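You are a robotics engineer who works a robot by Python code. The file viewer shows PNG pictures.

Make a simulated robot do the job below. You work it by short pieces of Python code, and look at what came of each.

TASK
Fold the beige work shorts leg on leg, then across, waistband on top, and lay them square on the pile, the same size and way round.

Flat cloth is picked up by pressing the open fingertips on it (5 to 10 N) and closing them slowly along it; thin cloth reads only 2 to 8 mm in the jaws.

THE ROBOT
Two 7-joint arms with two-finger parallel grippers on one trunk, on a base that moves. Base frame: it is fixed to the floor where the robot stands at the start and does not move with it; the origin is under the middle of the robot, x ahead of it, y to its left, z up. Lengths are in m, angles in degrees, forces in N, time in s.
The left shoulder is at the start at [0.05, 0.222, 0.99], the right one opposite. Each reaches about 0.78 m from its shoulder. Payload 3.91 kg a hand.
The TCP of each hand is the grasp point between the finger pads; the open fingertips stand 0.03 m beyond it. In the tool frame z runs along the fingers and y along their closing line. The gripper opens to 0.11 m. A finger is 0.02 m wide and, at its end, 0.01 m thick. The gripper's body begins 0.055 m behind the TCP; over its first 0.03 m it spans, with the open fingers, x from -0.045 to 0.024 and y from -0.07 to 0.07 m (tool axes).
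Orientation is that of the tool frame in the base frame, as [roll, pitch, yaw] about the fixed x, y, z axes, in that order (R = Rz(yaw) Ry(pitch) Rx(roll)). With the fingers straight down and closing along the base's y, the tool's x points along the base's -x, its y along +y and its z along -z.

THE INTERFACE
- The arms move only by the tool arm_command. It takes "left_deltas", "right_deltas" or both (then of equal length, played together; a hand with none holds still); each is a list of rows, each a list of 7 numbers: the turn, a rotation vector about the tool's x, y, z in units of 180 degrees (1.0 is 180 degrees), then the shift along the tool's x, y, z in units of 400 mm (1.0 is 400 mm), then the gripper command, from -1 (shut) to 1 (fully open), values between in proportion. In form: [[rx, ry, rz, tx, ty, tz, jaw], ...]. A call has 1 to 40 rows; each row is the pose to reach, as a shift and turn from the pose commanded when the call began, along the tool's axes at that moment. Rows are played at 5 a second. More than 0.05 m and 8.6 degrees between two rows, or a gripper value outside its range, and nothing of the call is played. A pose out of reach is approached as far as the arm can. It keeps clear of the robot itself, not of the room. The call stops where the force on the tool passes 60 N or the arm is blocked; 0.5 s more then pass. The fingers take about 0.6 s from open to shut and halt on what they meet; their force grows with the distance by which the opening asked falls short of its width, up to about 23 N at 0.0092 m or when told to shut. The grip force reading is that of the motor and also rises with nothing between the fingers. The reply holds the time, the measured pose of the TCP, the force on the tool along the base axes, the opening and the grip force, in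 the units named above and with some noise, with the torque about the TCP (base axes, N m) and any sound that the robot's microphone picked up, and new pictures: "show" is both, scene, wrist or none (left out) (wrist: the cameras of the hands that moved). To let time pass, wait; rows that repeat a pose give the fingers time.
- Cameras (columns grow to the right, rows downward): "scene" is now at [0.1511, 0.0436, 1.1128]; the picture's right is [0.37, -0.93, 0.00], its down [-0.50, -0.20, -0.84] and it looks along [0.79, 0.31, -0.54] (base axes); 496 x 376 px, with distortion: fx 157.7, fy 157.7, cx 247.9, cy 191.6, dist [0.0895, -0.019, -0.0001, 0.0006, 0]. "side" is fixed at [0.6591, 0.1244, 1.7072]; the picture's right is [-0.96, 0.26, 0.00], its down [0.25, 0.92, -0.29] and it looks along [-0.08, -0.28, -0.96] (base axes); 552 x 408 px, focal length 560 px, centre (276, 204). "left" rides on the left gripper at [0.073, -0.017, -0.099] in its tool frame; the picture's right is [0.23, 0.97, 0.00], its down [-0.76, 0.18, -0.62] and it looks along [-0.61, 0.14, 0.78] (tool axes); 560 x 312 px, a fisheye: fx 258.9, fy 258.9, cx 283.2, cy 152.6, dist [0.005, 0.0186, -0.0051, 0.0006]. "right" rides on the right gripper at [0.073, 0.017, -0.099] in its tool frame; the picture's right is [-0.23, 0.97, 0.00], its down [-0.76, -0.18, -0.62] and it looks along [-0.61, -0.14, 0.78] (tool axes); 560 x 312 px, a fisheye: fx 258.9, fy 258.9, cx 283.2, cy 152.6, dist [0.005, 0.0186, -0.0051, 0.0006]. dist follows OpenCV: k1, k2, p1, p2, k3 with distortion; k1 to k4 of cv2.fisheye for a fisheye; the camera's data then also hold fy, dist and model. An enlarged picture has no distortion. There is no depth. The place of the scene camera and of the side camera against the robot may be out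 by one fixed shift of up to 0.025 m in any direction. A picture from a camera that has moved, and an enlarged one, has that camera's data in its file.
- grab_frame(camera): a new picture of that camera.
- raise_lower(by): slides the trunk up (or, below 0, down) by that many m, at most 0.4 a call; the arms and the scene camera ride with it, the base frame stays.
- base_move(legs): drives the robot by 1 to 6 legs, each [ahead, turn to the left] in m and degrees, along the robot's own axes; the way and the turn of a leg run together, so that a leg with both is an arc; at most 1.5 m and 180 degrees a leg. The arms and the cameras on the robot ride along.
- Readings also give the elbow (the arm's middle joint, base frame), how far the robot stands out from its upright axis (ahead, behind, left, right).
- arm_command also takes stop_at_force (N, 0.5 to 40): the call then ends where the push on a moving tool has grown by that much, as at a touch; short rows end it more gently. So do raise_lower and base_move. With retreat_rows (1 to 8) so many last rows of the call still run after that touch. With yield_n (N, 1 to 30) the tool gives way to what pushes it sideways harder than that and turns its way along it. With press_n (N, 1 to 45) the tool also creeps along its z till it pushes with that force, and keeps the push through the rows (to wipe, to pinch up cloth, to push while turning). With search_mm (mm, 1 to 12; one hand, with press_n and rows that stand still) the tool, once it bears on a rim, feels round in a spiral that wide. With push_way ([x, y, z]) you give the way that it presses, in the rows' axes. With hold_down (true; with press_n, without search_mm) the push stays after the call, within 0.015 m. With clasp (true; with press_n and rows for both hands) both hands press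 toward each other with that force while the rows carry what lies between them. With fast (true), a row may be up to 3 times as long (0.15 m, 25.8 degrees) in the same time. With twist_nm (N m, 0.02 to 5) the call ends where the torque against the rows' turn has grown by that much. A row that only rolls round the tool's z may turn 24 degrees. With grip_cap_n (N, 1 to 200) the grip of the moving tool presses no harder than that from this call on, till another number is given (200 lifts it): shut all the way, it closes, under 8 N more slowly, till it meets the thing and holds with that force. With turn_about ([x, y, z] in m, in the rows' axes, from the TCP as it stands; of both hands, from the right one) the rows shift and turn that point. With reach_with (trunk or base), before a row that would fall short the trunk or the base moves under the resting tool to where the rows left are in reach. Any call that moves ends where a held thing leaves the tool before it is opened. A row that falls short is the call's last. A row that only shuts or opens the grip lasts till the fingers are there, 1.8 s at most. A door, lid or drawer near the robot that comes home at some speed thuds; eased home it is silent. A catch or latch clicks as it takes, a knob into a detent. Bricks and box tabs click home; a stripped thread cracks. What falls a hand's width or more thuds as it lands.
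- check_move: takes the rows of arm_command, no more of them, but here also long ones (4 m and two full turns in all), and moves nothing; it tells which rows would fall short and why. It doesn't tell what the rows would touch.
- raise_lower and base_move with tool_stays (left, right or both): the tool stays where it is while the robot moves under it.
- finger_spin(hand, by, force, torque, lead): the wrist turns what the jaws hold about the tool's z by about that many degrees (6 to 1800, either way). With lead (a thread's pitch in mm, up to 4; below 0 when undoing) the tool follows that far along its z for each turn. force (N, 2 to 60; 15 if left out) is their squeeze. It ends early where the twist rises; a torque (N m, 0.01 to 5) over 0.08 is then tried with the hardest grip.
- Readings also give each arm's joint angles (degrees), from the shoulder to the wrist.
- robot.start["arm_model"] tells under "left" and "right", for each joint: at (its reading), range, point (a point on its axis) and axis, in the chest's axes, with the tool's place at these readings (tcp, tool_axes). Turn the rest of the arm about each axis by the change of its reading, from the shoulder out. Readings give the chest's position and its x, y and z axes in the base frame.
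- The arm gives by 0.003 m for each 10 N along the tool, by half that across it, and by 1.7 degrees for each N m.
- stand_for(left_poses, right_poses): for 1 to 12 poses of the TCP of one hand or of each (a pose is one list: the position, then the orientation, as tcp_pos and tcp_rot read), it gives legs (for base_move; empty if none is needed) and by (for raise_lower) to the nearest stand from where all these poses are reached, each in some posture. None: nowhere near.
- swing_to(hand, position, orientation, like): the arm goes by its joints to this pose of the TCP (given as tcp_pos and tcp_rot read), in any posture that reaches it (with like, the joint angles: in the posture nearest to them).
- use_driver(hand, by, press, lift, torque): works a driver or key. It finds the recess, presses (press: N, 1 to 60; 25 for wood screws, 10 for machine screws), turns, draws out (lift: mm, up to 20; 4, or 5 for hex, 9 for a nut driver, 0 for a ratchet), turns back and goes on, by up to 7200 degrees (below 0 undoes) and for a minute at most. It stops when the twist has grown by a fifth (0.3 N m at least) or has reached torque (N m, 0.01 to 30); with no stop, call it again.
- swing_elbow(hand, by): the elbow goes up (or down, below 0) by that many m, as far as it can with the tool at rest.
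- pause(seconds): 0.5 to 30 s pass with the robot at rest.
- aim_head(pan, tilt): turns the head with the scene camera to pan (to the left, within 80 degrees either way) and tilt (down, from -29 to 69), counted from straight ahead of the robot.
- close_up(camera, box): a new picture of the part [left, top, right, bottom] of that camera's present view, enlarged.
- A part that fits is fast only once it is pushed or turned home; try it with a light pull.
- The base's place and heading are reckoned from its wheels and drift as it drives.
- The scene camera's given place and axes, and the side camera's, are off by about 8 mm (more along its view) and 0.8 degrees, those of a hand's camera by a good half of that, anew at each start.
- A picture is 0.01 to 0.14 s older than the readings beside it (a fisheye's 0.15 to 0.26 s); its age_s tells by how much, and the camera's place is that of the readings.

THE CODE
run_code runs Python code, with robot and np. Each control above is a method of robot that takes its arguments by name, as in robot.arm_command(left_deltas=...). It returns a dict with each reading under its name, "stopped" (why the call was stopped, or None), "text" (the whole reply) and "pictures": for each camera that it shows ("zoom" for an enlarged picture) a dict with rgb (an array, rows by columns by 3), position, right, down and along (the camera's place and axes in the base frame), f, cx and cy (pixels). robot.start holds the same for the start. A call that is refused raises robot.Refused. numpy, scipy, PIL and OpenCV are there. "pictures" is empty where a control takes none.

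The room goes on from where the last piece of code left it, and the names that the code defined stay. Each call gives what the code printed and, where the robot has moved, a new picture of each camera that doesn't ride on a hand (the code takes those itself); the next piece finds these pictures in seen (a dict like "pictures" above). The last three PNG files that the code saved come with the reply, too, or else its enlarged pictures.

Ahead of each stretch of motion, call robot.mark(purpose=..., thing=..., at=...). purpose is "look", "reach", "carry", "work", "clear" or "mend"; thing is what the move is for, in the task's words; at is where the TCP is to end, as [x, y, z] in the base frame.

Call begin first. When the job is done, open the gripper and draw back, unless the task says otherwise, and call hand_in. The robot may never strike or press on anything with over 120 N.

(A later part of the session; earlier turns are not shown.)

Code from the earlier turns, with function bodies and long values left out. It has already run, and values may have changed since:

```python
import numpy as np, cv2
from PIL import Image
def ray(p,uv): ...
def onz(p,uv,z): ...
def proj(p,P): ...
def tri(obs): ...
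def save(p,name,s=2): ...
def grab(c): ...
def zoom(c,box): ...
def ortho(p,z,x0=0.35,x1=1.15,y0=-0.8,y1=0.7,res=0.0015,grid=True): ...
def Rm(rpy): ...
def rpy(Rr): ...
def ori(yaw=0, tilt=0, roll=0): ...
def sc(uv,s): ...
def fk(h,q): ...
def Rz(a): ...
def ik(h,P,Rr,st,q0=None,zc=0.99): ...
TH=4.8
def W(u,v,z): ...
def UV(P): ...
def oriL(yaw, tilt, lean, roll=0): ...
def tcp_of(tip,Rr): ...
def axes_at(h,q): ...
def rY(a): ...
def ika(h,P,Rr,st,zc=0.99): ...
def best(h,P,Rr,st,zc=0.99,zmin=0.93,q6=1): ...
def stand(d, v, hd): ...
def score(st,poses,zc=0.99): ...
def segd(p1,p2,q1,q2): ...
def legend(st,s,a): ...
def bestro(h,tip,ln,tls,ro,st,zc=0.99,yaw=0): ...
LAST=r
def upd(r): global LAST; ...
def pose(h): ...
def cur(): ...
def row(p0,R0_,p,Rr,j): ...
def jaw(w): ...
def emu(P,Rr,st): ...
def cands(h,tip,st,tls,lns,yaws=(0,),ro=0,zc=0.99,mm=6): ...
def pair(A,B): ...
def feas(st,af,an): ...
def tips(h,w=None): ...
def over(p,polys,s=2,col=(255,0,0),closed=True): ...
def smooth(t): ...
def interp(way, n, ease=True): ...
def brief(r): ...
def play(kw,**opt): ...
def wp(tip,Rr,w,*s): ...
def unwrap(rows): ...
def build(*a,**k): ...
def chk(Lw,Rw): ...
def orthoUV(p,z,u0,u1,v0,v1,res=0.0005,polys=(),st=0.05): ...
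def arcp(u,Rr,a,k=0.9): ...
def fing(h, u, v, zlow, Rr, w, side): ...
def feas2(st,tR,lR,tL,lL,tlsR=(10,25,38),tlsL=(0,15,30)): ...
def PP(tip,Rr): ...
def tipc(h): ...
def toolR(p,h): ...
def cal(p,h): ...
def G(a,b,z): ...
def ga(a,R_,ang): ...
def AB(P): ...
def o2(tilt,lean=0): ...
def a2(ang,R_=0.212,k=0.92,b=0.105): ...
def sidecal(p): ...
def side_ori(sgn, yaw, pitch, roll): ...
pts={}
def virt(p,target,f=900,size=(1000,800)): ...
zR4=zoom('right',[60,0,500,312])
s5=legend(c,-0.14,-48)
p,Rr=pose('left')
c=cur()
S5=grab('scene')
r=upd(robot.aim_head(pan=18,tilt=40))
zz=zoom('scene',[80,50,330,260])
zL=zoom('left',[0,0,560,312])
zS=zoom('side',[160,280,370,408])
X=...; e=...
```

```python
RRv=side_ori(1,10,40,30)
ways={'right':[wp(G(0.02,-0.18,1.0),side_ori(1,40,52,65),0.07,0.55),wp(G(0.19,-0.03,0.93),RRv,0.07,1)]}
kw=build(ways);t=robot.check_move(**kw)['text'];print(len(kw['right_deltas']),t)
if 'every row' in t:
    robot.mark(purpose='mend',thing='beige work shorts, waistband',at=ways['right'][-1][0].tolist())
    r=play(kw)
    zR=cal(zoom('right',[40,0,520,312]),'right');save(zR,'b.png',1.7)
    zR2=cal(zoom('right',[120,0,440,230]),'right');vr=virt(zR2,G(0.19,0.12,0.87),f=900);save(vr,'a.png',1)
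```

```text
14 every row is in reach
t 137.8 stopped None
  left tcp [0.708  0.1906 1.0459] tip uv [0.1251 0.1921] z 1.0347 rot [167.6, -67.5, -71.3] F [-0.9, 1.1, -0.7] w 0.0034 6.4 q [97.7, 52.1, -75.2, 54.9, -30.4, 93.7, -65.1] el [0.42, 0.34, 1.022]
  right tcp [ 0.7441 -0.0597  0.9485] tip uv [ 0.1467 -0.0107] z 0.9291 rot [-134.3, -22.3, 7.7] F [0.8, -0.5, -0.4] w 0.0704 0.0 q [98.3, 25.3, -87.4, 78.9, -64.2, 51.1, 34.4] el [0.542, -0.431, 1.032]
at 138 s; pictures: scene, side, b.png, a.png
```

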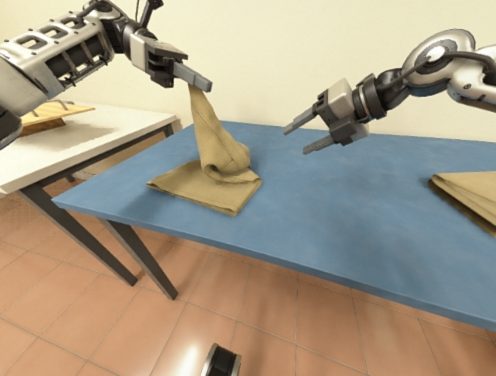

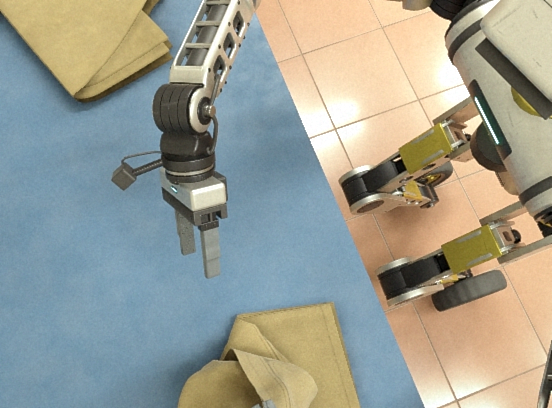

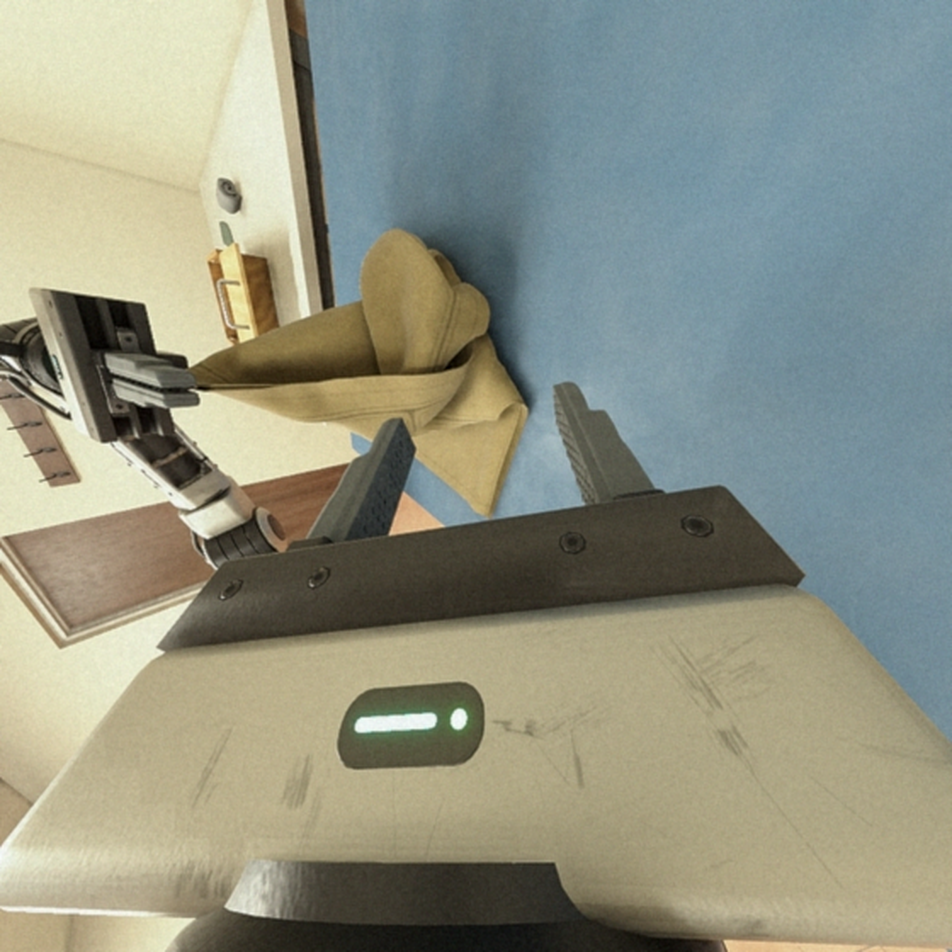

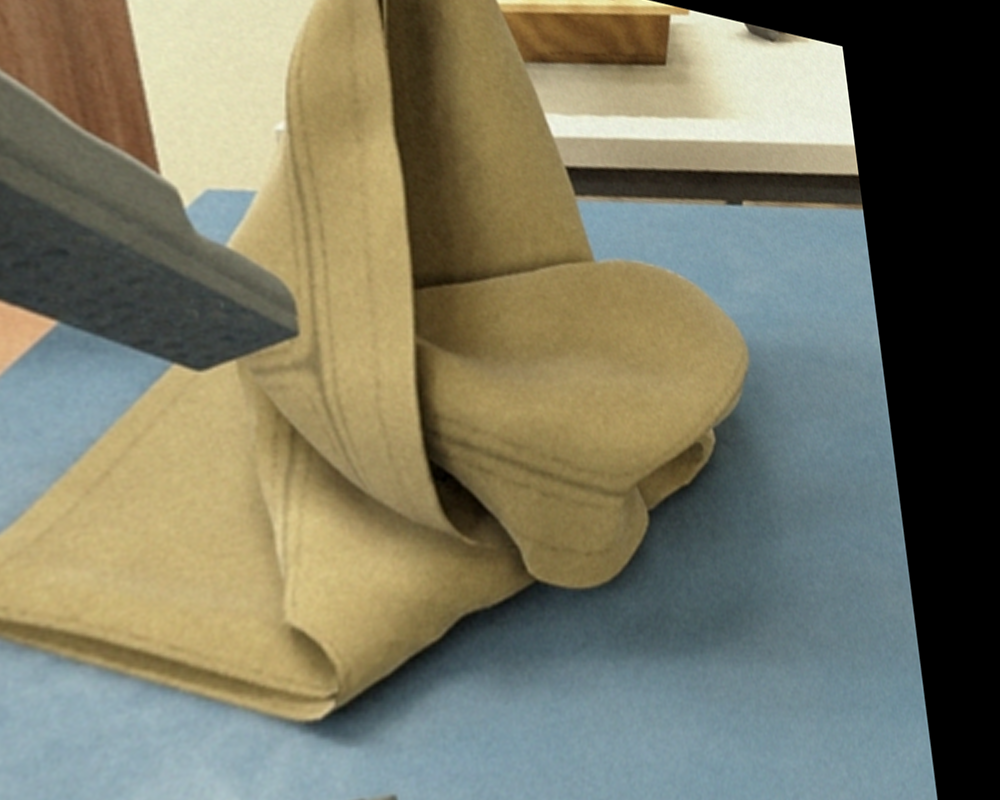

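```python
waysL=[wp(G(0.07,0.168,1.015),side_ori(-1,4,24,105),0,0.45),wp(G(0.0,0.17,0.95),side_ori(-1,0,27,130),0,1)]
kw=build({'left':waysL},n=10);t=robot.check_move(**kw)['text'];print(t)
if 'every row' in t:
    robot.mark(purpose='work',thing='beige work shorts, fold across',at=waysL[-1][0].tolist())
    r=play(kw)
    zR2=cal(zoom('right',[120,0,440,250]),'right');vr=virt(zR2,G(0.1,0.12,0.87),f=800);save(vr,'a.png',1)
    zS=zoom('side',[160,270,380,408]);save(zS,'c.png',2);zz=zoom('scene',[100,80,310,250]);save(zz,'b.png',2)
```

```text
every row is in reach
t 140.5 stopped None
  left tcp [0.5713 0.1977 0.964 ] tip uv [-0.0144  0.2119] z 0.9505 rot [-128.2, -43.2, -154.6] F [1.0, 1.8, 0.2] w 0.0032 5.7 q [79.9, 78.2, -67.0, 92.4, -29.3, 89.4, -114.8] el [0.3, 0.398, 0.9849]
  right tcp [ 0.7446 -0.0603  0.9491] tip uv [ 0.1473 -0.0114] z 0.9297 rot [-134.4, -22.5, 7.6] F [-0.2, -0.6, -0.5] w 0.0704 0.0 q [98.4, 25.4, -87.5, 79.0, -64.3, 51.1, 34.5] el [0.542, -0.431, 1.032]
at 141 s; pictures: scene, side, a.png, c.png, b.png
```

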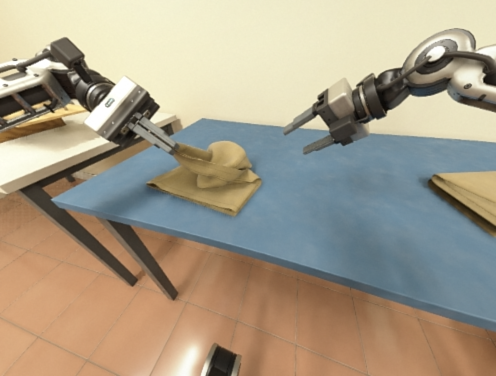

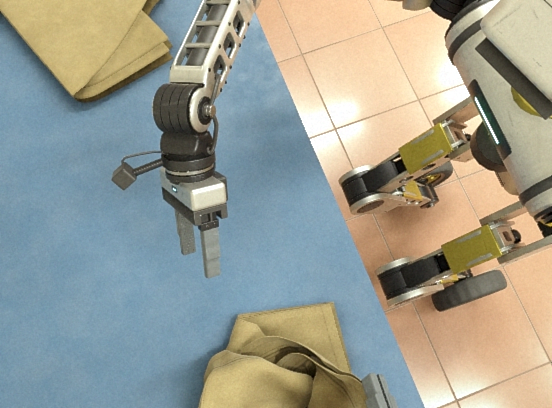

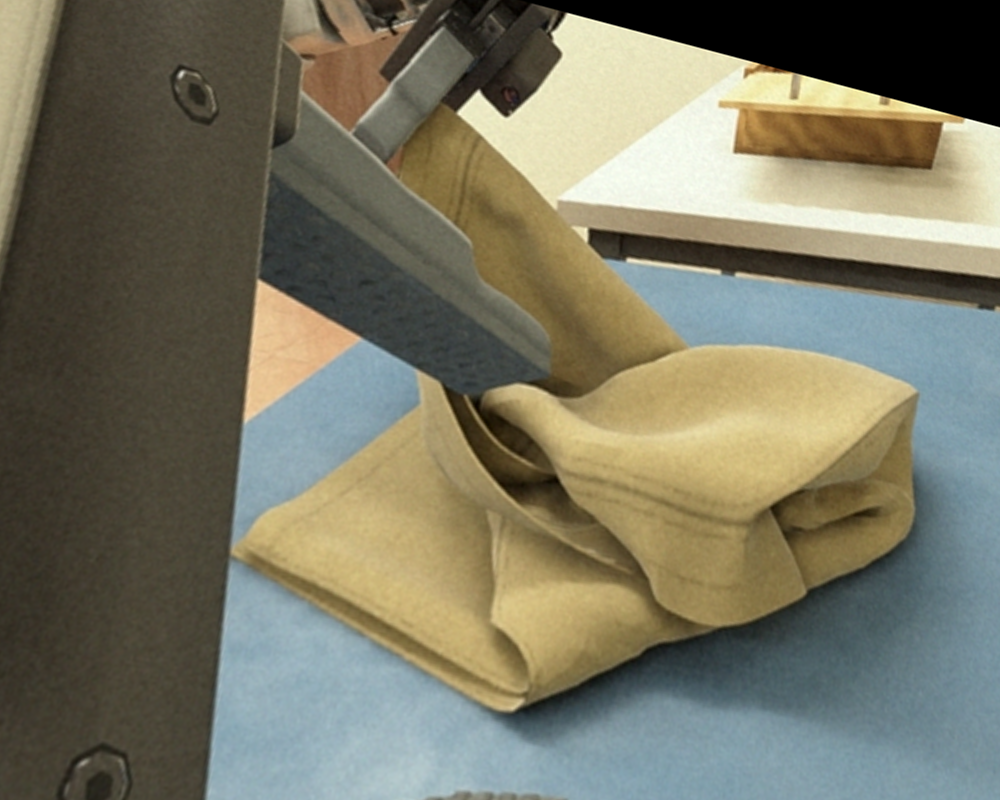

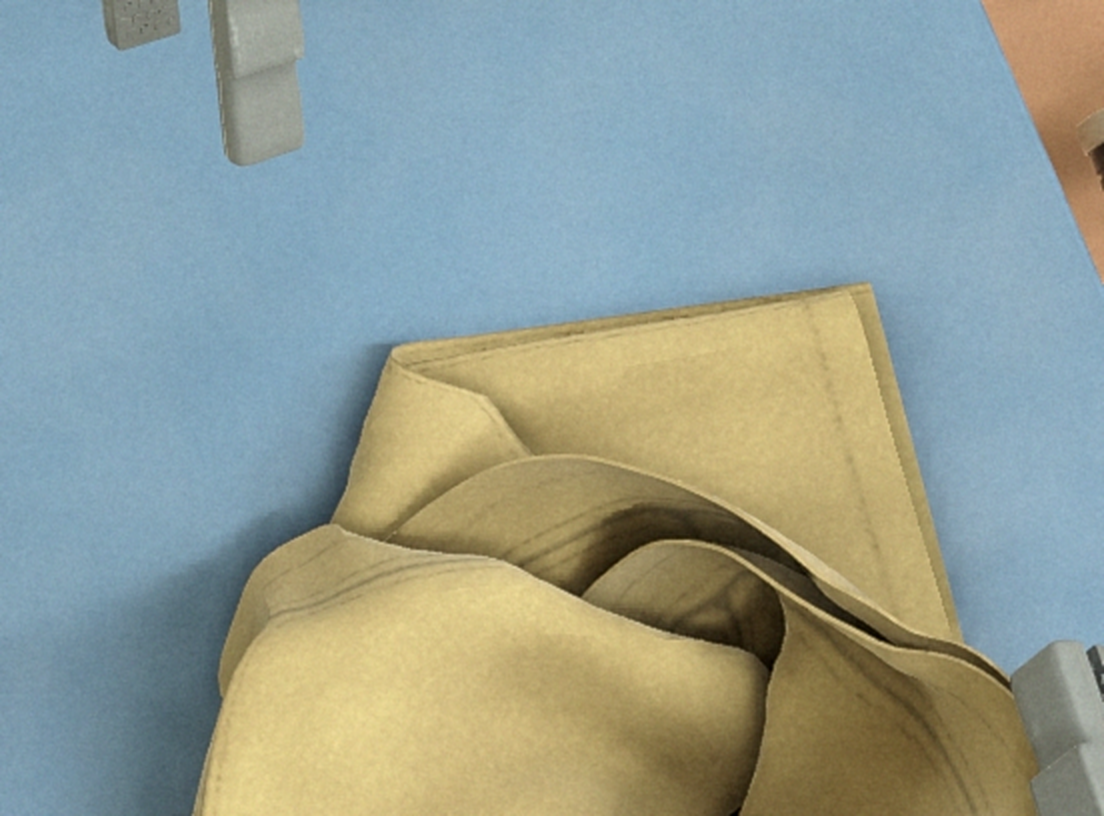

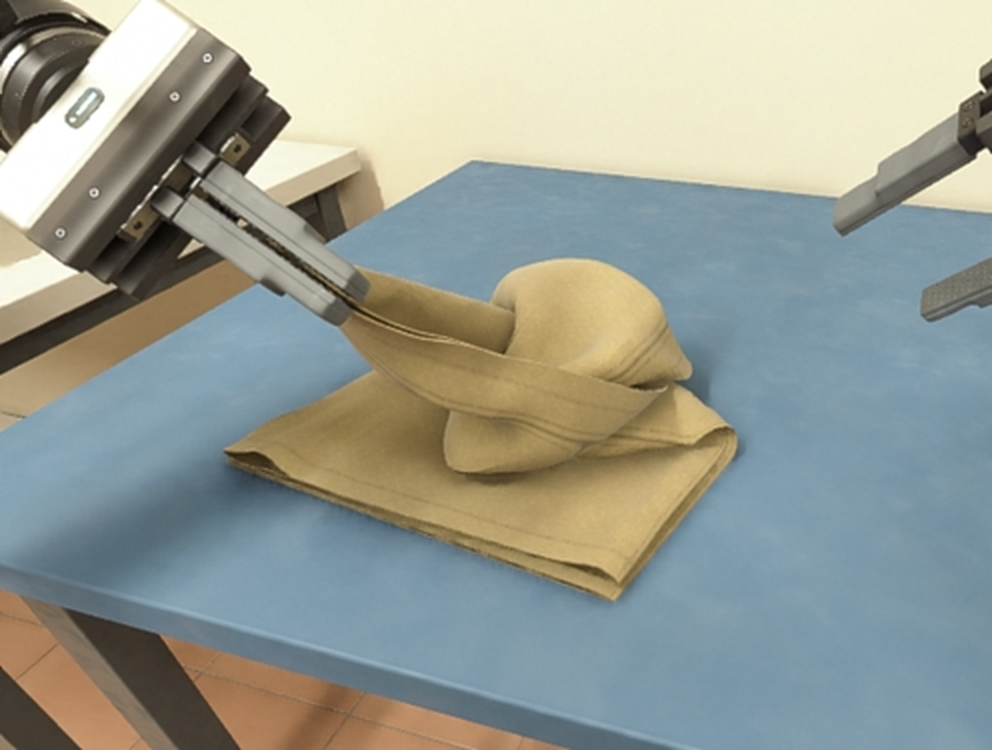

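```python
zS=zoom('side',[205,320,345,408]);save(zS,'c.png',2)
zz=zoom('scene',[185,135,270,200]);save(zz,'b.png',2)
zR2=cal(zoom('right',[200,40,320,190]),'right');vr=virt(zR2,G(0.12,0.09,0.86),f=1700);save(vr,'a.png',1)
```

```text
at 141 s; pictures: c.png, b.png, a.png
```

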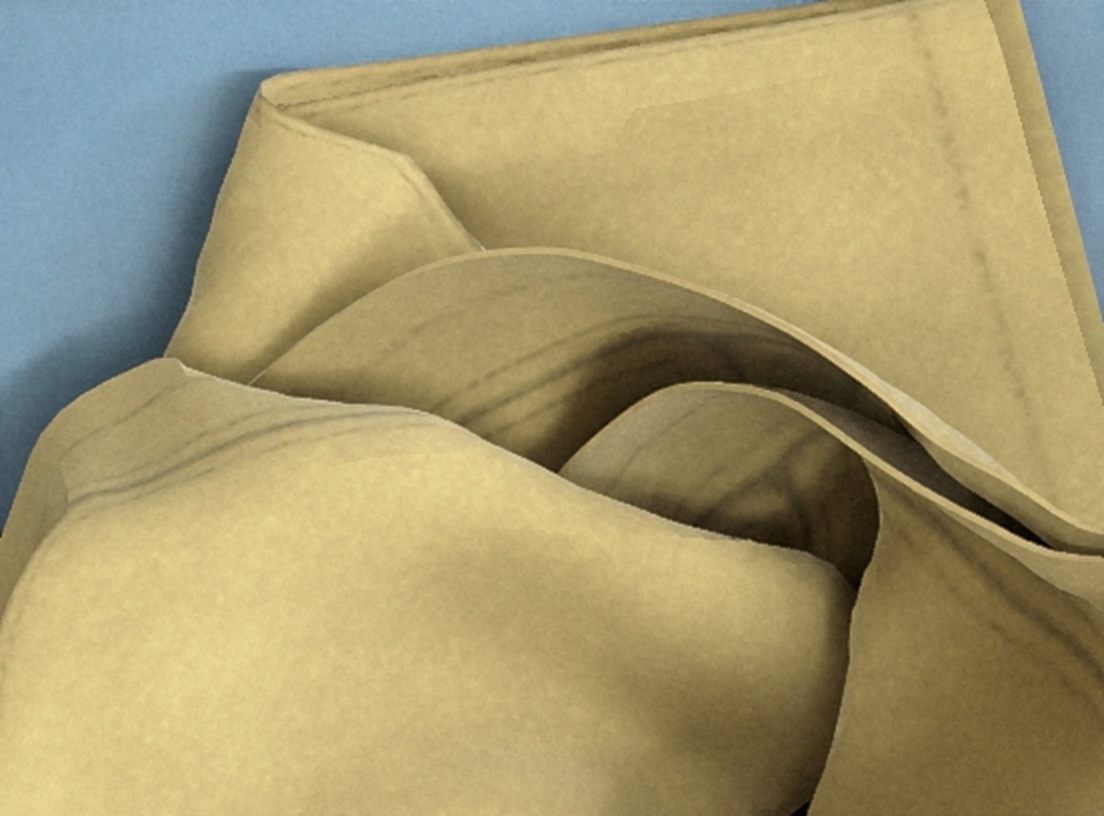

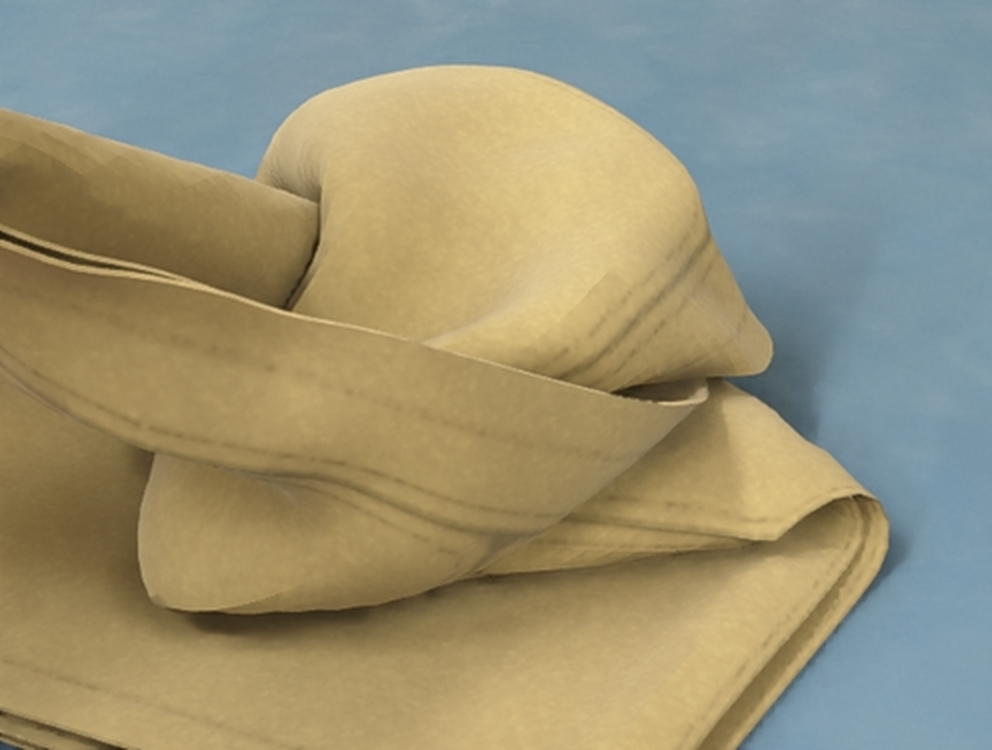

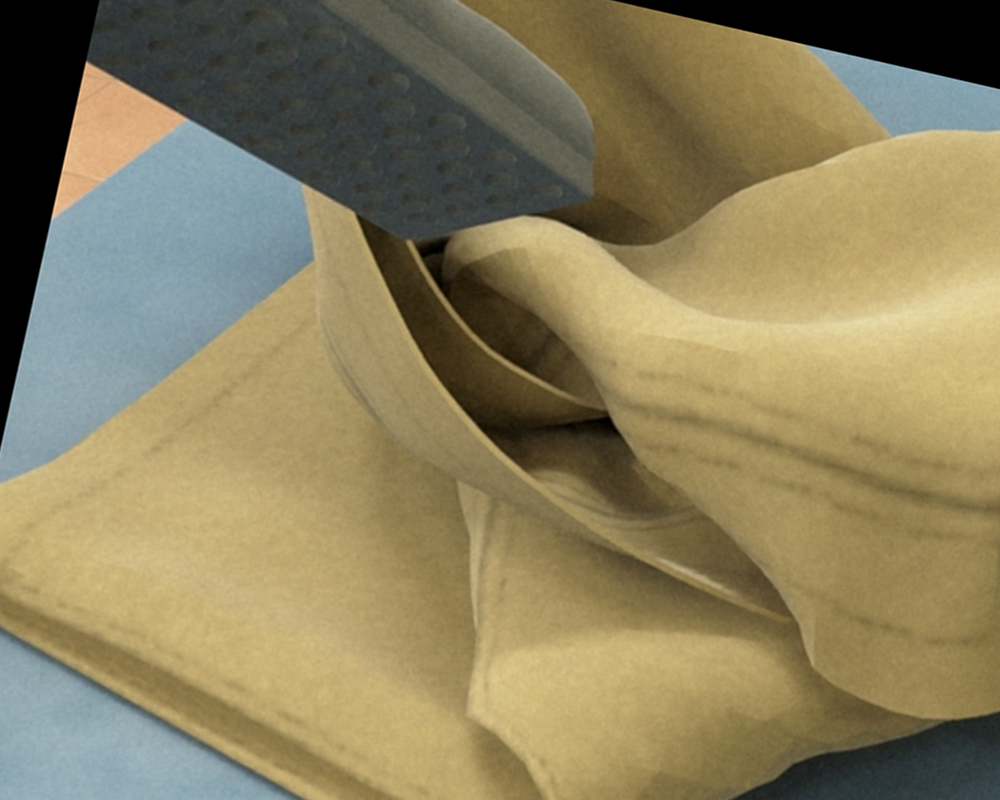

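```python
zSfull=sidecal(zoom('side',[100,150,380,408]))
def polyint(pA,ptsA,pB,polyB):
    polyB=np.array(polyB,float);s=np.r_[0,np.cumsum(np.linalg.norm(np.diff(polyB,axis=0),axis=1))];t=np.linspace(0,s[-1],200)
    Q=np.stack([np.interp(t,s,polyB[:,0]),np.interp(t,s,polyB[:,1])],1);out=[]
    for a in ptsA:
        res=[tri([(pA,a),(pB,q)]) for q in Q];i=int(np.argmin([x[1][0] for x in res]));out.append(res[i])
    return out
# calibrate the side camera on the right fingers, which it sees
zf=sidecal(zoom('side',[160,220,260,290]));save(over(zf,tips('right')),'a.png',1)
czS=sidecal(zS)
for nm,A,B in [('back',[(400,277),(480,252),(590,255),(700,287),(800,340)],[(355,215),(400,320),(430,370),(480,435),(560,510),(650,560),(790,620)]),('front',[(600,432),(680,386),(760,390),(830,425)],[(410,240),(425,280),(450,320),(500,360),(560,392),(605,412)])]:
    for X,e in polyint(czS,[sc(a,2) for a in A],vr,B): print(nm,AB(X).round(3),X[2].round(3),e)
X,e=tri([(czS,sc((405,157),2)),(vr,(468,714))]);print('kink',AB(X).round(3),X[2].round(3),e)
```

```text
back [0.13  0.081] 0.852 [0.0001, 0.0001]
back [0.115 0.081] 0.865 [0.0, 0.0]
back [0.095 0.087] 0.886 [0.0, 0.0]
back [0.08  0.099] 0.882 [0.0039, 0.0039]
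back [0.066 0.113] 0.872 [0.0068, 0.0068]
front [0.1   0.117] 0.851 [0.0, 0.0]
front [0.085 0.113] 0.872 [0.0014, 0.0014]
front [0.075 0.12 ] 0.866 [0.0064, 0.0064]
front [0.066 0.13 ] 0.859 [0.0089, 0.0089]
kink [0.128 0.058] 0.815 [0.0031, 0.0031]
at 141 s; pictures: a.png
```

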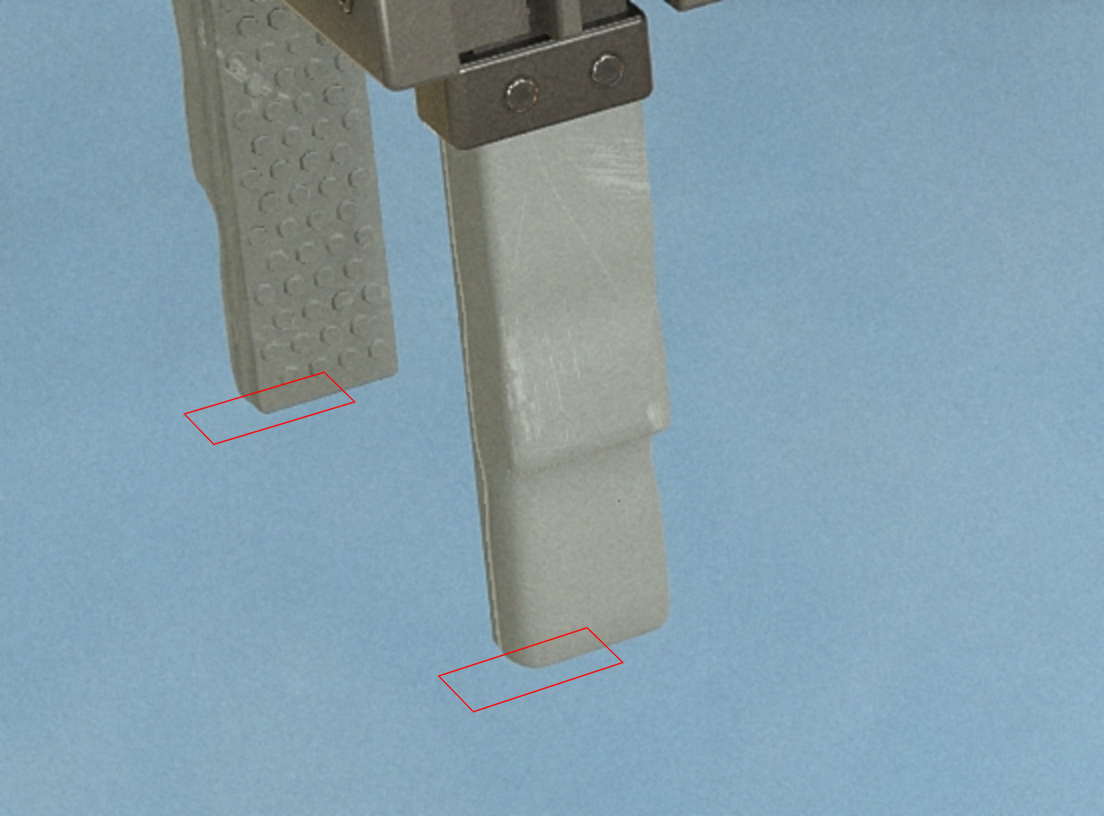

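```python
SOFF=np.array([0.0276,0.0074,-0.0013])
zf2=zoom('scene',[270,110,340,165]);zf3=zoom('scene',[140,115,200,165])
save(over(zf2,tips('right')),'a.png',1);save(over(zf3,tips('left')),'b.png',1)
czS=sidecal(zS)
for nm,A,B in [('back',[(400,277),(480,252),(590,255),(700,287),(800,340)],[(355,215),(400,320),(430,370),(480,435),(560,510),(650,560),(790,620)]),('front',[(600,432),(680,386),(760,390),(830,425)],[(410,240),(425,280),(450,320),(500,360),(560,392),(605,412)])]:
    for X,e in polyint(czS,[sc(a,2) for a in A],vr,B): print(nm,AB(X).round(3),X[2].round(3),e)
X,e=tri([(czS,sc((405,157),2)),(vr,(468,714))]);print('kink',AB(X).round(3),X[2].round(3),e)
for X,e in polyint(czS,[sc(a,2) for a in [(400,277),(480,252),(590,255),(700,287),(800,340)]],zz,[sc(a,2) for a in [(0,243),(200,285),(420,345),(560,388),(650,402),(707,398),(703,381)]]): print('back/scene',AB(X).round(3),X[2].round(3),e)
```

```text
back [0.138 0.084] 0.845 [0.0001, 0.0001]
back [0.122 0.083] 0.855 [0.0001, 0.0001]
back [0.102 0.089] 0.868 [0.0, 0.0]
back [0.084 0.1  ] 0.883 [0.0, 0.0]
back [0.071 0.114] 0.873 [0.0029, 0.0029]
front [0.107 0.12 ] 0.846 [0.0001, 0.0001]
front [0.091 0.115] 0.86 [0.0, 0.0]
front [0.079 0.121] 0.867 [0.0025, 0.0025]
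front [0.07  0.131] 0.86 [0.0049, 0.0049]
kink [0.132 0.059] 0.816 [0.0008, 0.0008]
back/scene [0.138 0.084] 0.851 [0.0, 0.0]
back/scene [0.122 0.084] 0.86 [0.0, 0.0]
back/scene [0.102 0.089] 0.872 [0.0001, 0.0001]
back/scene [0.084 0.1  ] 0.885 [0.0001, 0.0001]
back/scene [0.07  0.113] 0.897 [0.0, 0.0]
at 141 s; pictures: a.png, b.png
```

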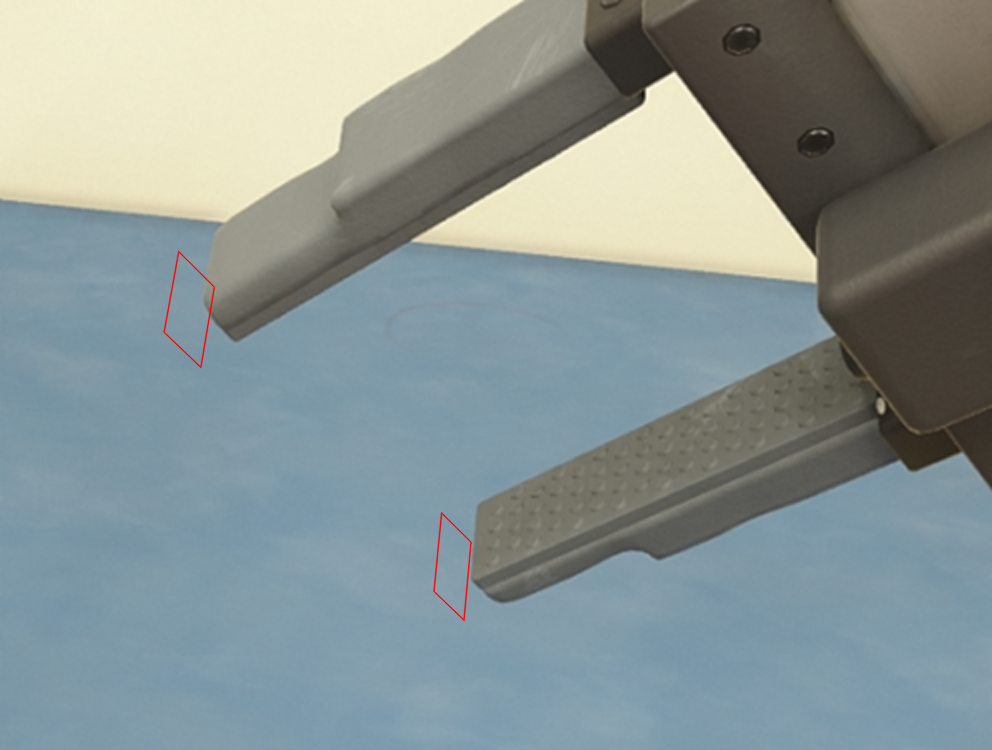

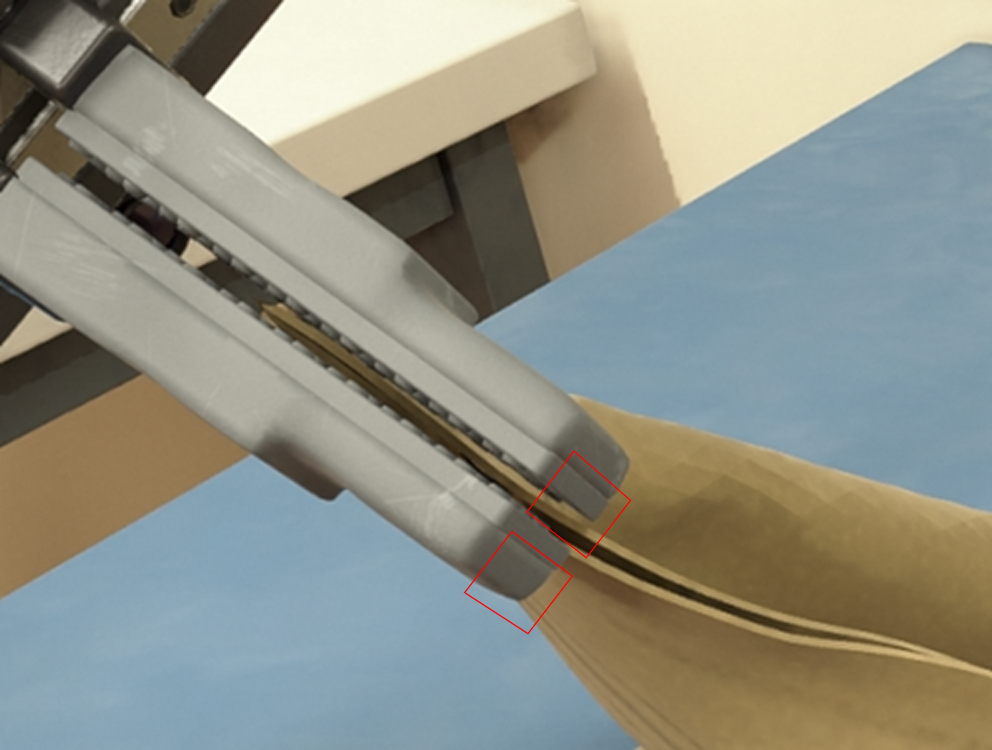

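```python
ps=zoom('side',[130,130,390,322]); 
pc=grab('scene'); pl=cal(grab('left'),'left'); pr=cal(grab('right'),'right')
save(ps,'/tmp/a.png',1.5 if ps['rgb'].shape[1]<700 else 1)
vs=virt(pc,G(0.12,0.12,0.86),f=900,size=(1000,800)); save(vs,'/tmp/b.png',1)
im=np.vstack([pl['rgb'],pr['rgb']]); save(im,'/tmp/c.png',1.8)
brief(LAST); print(cur())
print(ps['rgb'].shape)
```

```text
t 140.5 stopped None
  left tcp [0.5713 0.1977 0.964 ] tip uv [-0.0144  0.2119] z 0.9505 rot [-128.2, -43.2, -154.6] F [1.0, 1.8, 0.2] w 0.0032 5.7 q [79.9, 78.2, -67.0, 92.4, -29.3, 89.4, -114.8] el [0.3, 0.398, 0.9849]
  right tcp [ 0.7446 -0.0603  0.9491] tip uv [ 0.1473 -0.0114] z 0.9297 rot [-134.4, -22.5, 7.6] F [-0.2, -0.6, -0.5] w 0.0704 0.0 q [98.4, 25.4, -87.5, 79.0, -64.3, 51.1, 34.5] el [0.542, -0.431, 1.032]
(0.2016, -0.1188, 3.3)
(408, 552, 3)
at 141 s; pictures: a.png, b.png, c.png
```

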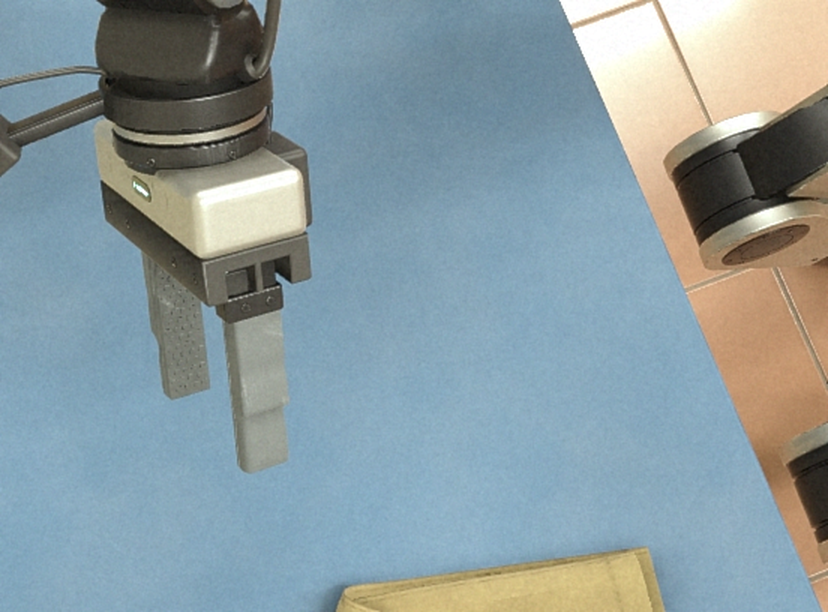

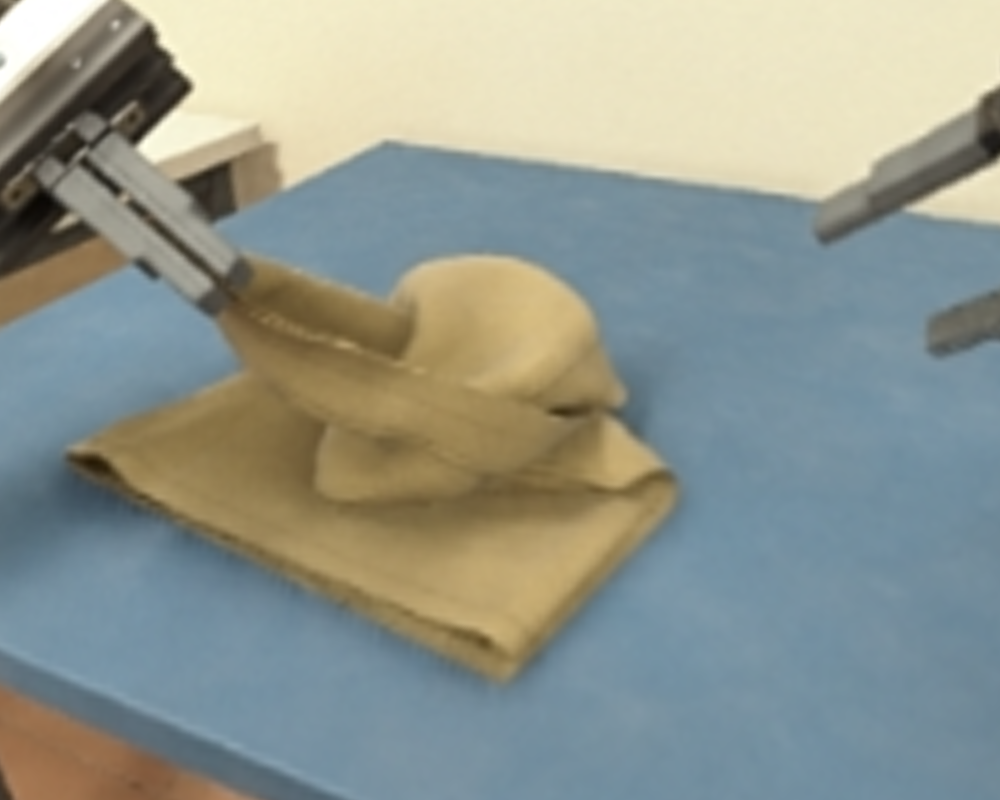

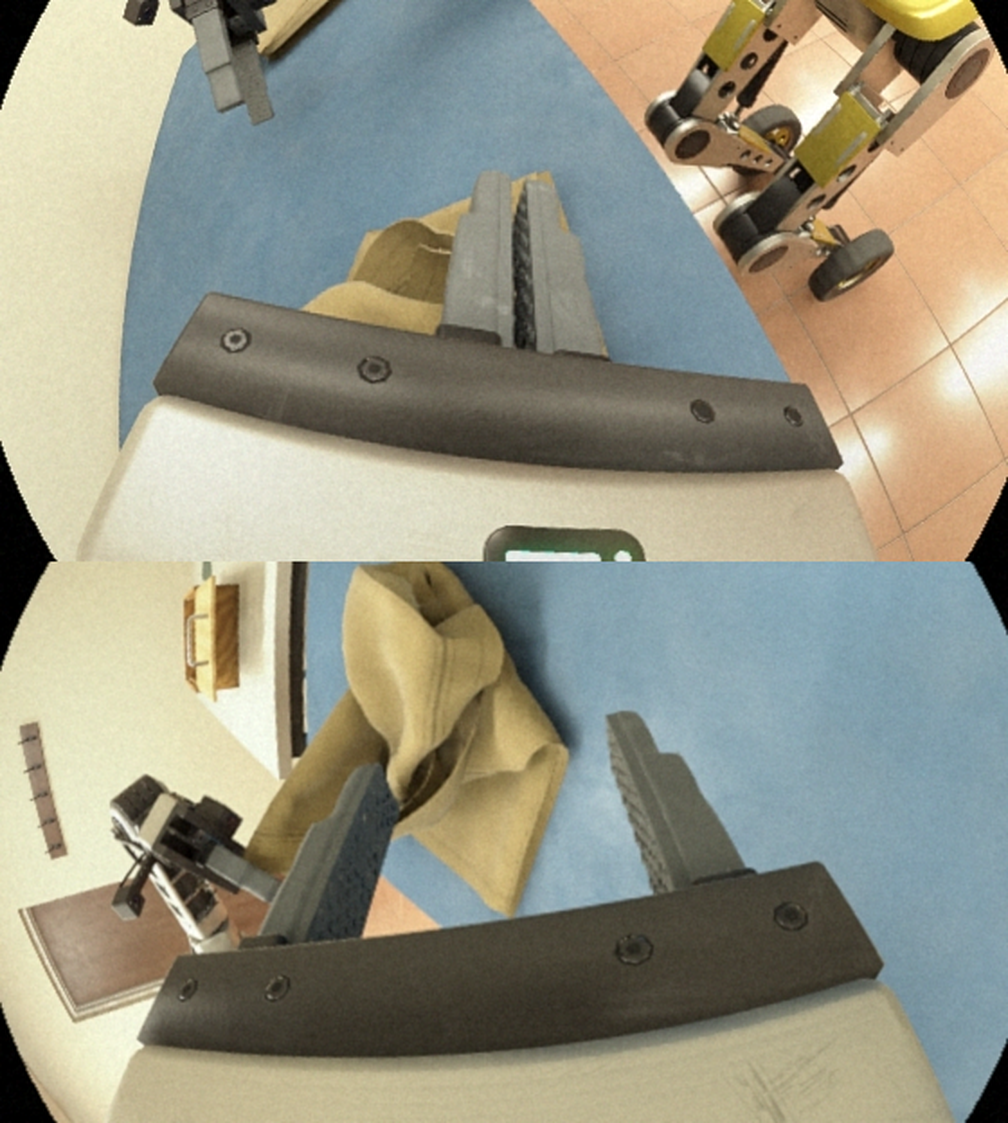

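```python
pS=sidecal(grab('side'))
uv=proj(pS,[G(0.13,0.15,0.85)])[0];print(uv)
bx=[uv[0]-130,uv[1]-96,uv[0]+130,uv[1]+96]
bx[1]=min(bx[1],408-192);bx[3]=bx[1]+192
ps=sidecal(zoom('side',[int(x) for x in bx]))
save(ps,'/tmp/a.png',2)
uvr=proj(pr,[G(0.12,0.11,0.86)])[0];print(uvr)
zr=cal(zoom('right',[int(uvr[0]-130),0,int(uvr[0]+130),200]),'right')
save(zr,'/tmp/b.png',2)
uvc=proj(pc,[G(0.12,0.12,0.86)])[0];print(uvc)
zc=zoom('scene',[int(uvc[0]-60),int(uvc[1]-45),int(uvc[0]+60),int(uvc[1]+45)])
save(zc,'/tmp/c.png',2)
```

```text
[270.33747832 383.80183064]
[234.1338328  112.93829897]
[229.14958042 167.52210176]
at 141 s; pictures: a.png, b.png, c.png
```

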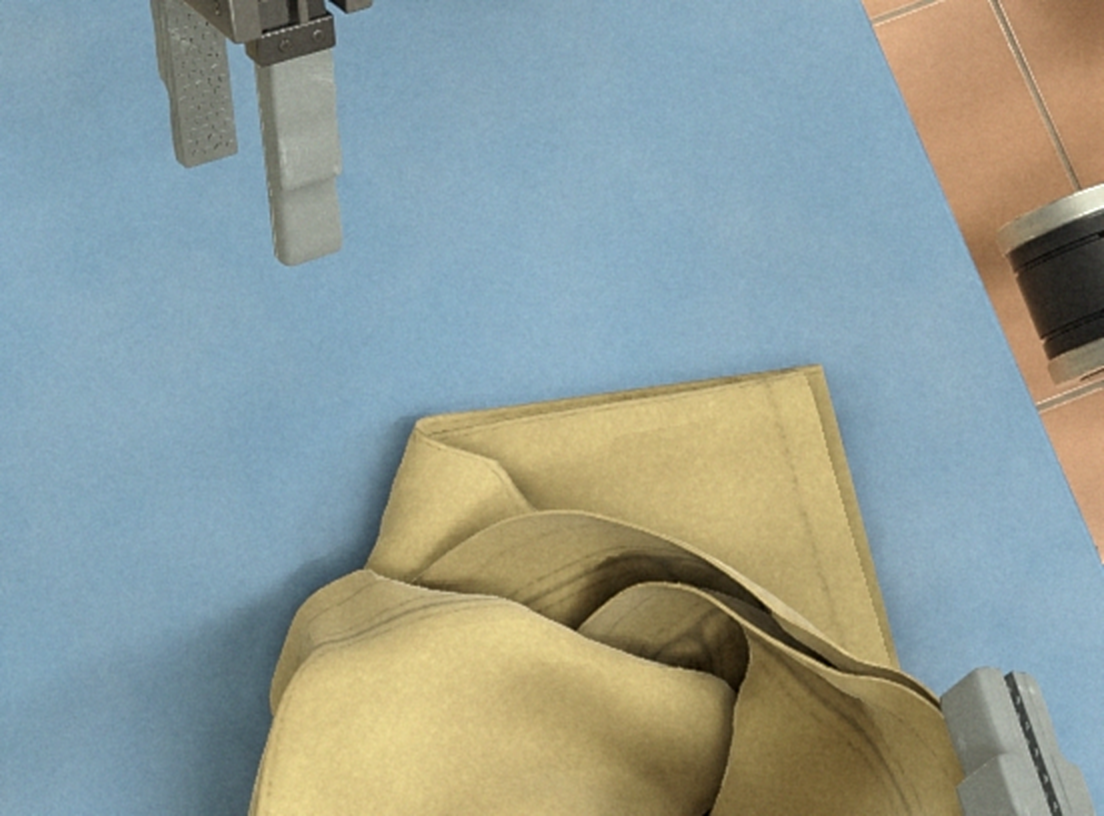

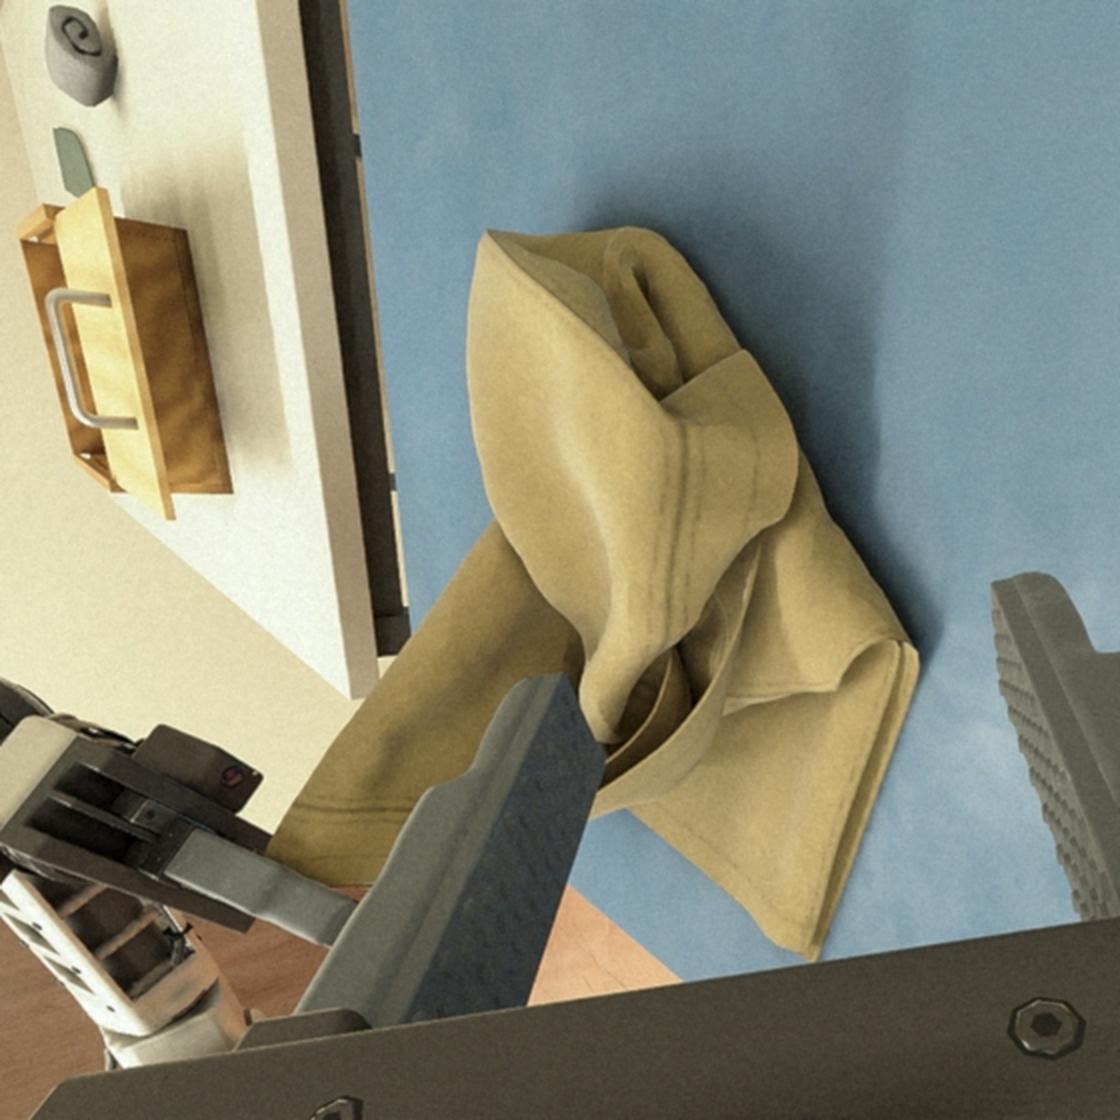

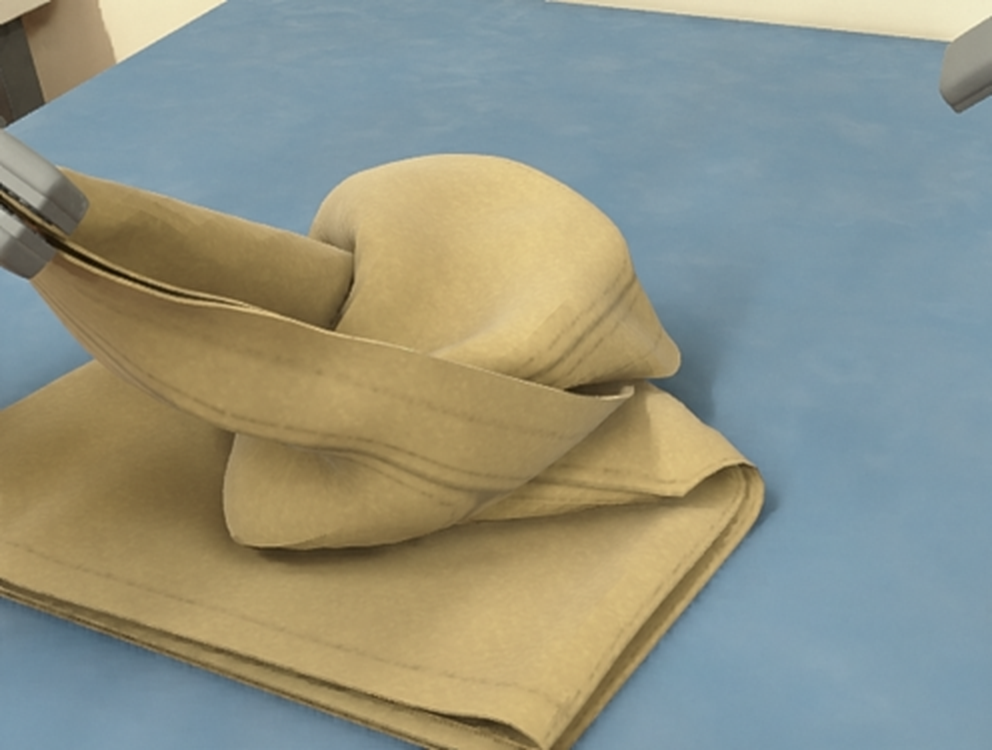

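```python
def zat(cam,P,half,hn=None):
    p=grab(cam)
    p=cal(p,cam) if cam in('left','right') else (sidecal(p) if cam=='side' else p)
    uv=proj(p,[P])[0];H,Wd=p['rgb'].shape[:2];hy=hn or int(half*0.75)
    x0=int(np.clip(uv[0]-half,0,Wd-2*half));y0=int(np.clip(uv[1]-hy,0,H-2*hy))
    z=zoom(cam,[x0,y0,x0+2*half,y0+2*hy])
    return cal(z,cam) if cam in('left','right') else (sidecal(z) if cam=='side' else z)
def dots(p,pts,s=2,col=(255,0,0),im=None,lab=True):
    if im is None: im=cv2.resize(p['rgb'],None,fx=s,fy=s,interpolation=cv2.INTER_CUBIC)
    uv=(proj(p,pts)+0.5)*s-0.5
    for i,q in enumerate(uv):
        q=tuple(int(x) for x in np.clip(q,-3000,3000));cv2.circle(im,q,3,col,-1)
        if lab: cv2.putText(im,str(i),(q[0]+4,q[1]-4),0,0.5,col,1)
    return im
C0=G(0.105,0.105,0.855)
z1=zat('side',C0,60); z2=zat('right',C0,55,55); z3=zat('left',C0,55,55)
pts=[G(0.138,0.084,0.847),G(0.122,0.083,0.857),G(0.102,0.089,0.869),G(0.084,0.10,0.884),G(0.07,0.113,0.897),G(0.091,0.115,0.86),G(0.107,0.12,0.846),G(0.132,0.059,0.816)]
for z,n in((z1,'a'),(z2,'b'),(z3,'c')):
    Image.fromarray(dots(z,pts)).save(f'/tmp/{n}.png')
```

```text
at 141 s; pictures: a.png, b.png, c.png
```

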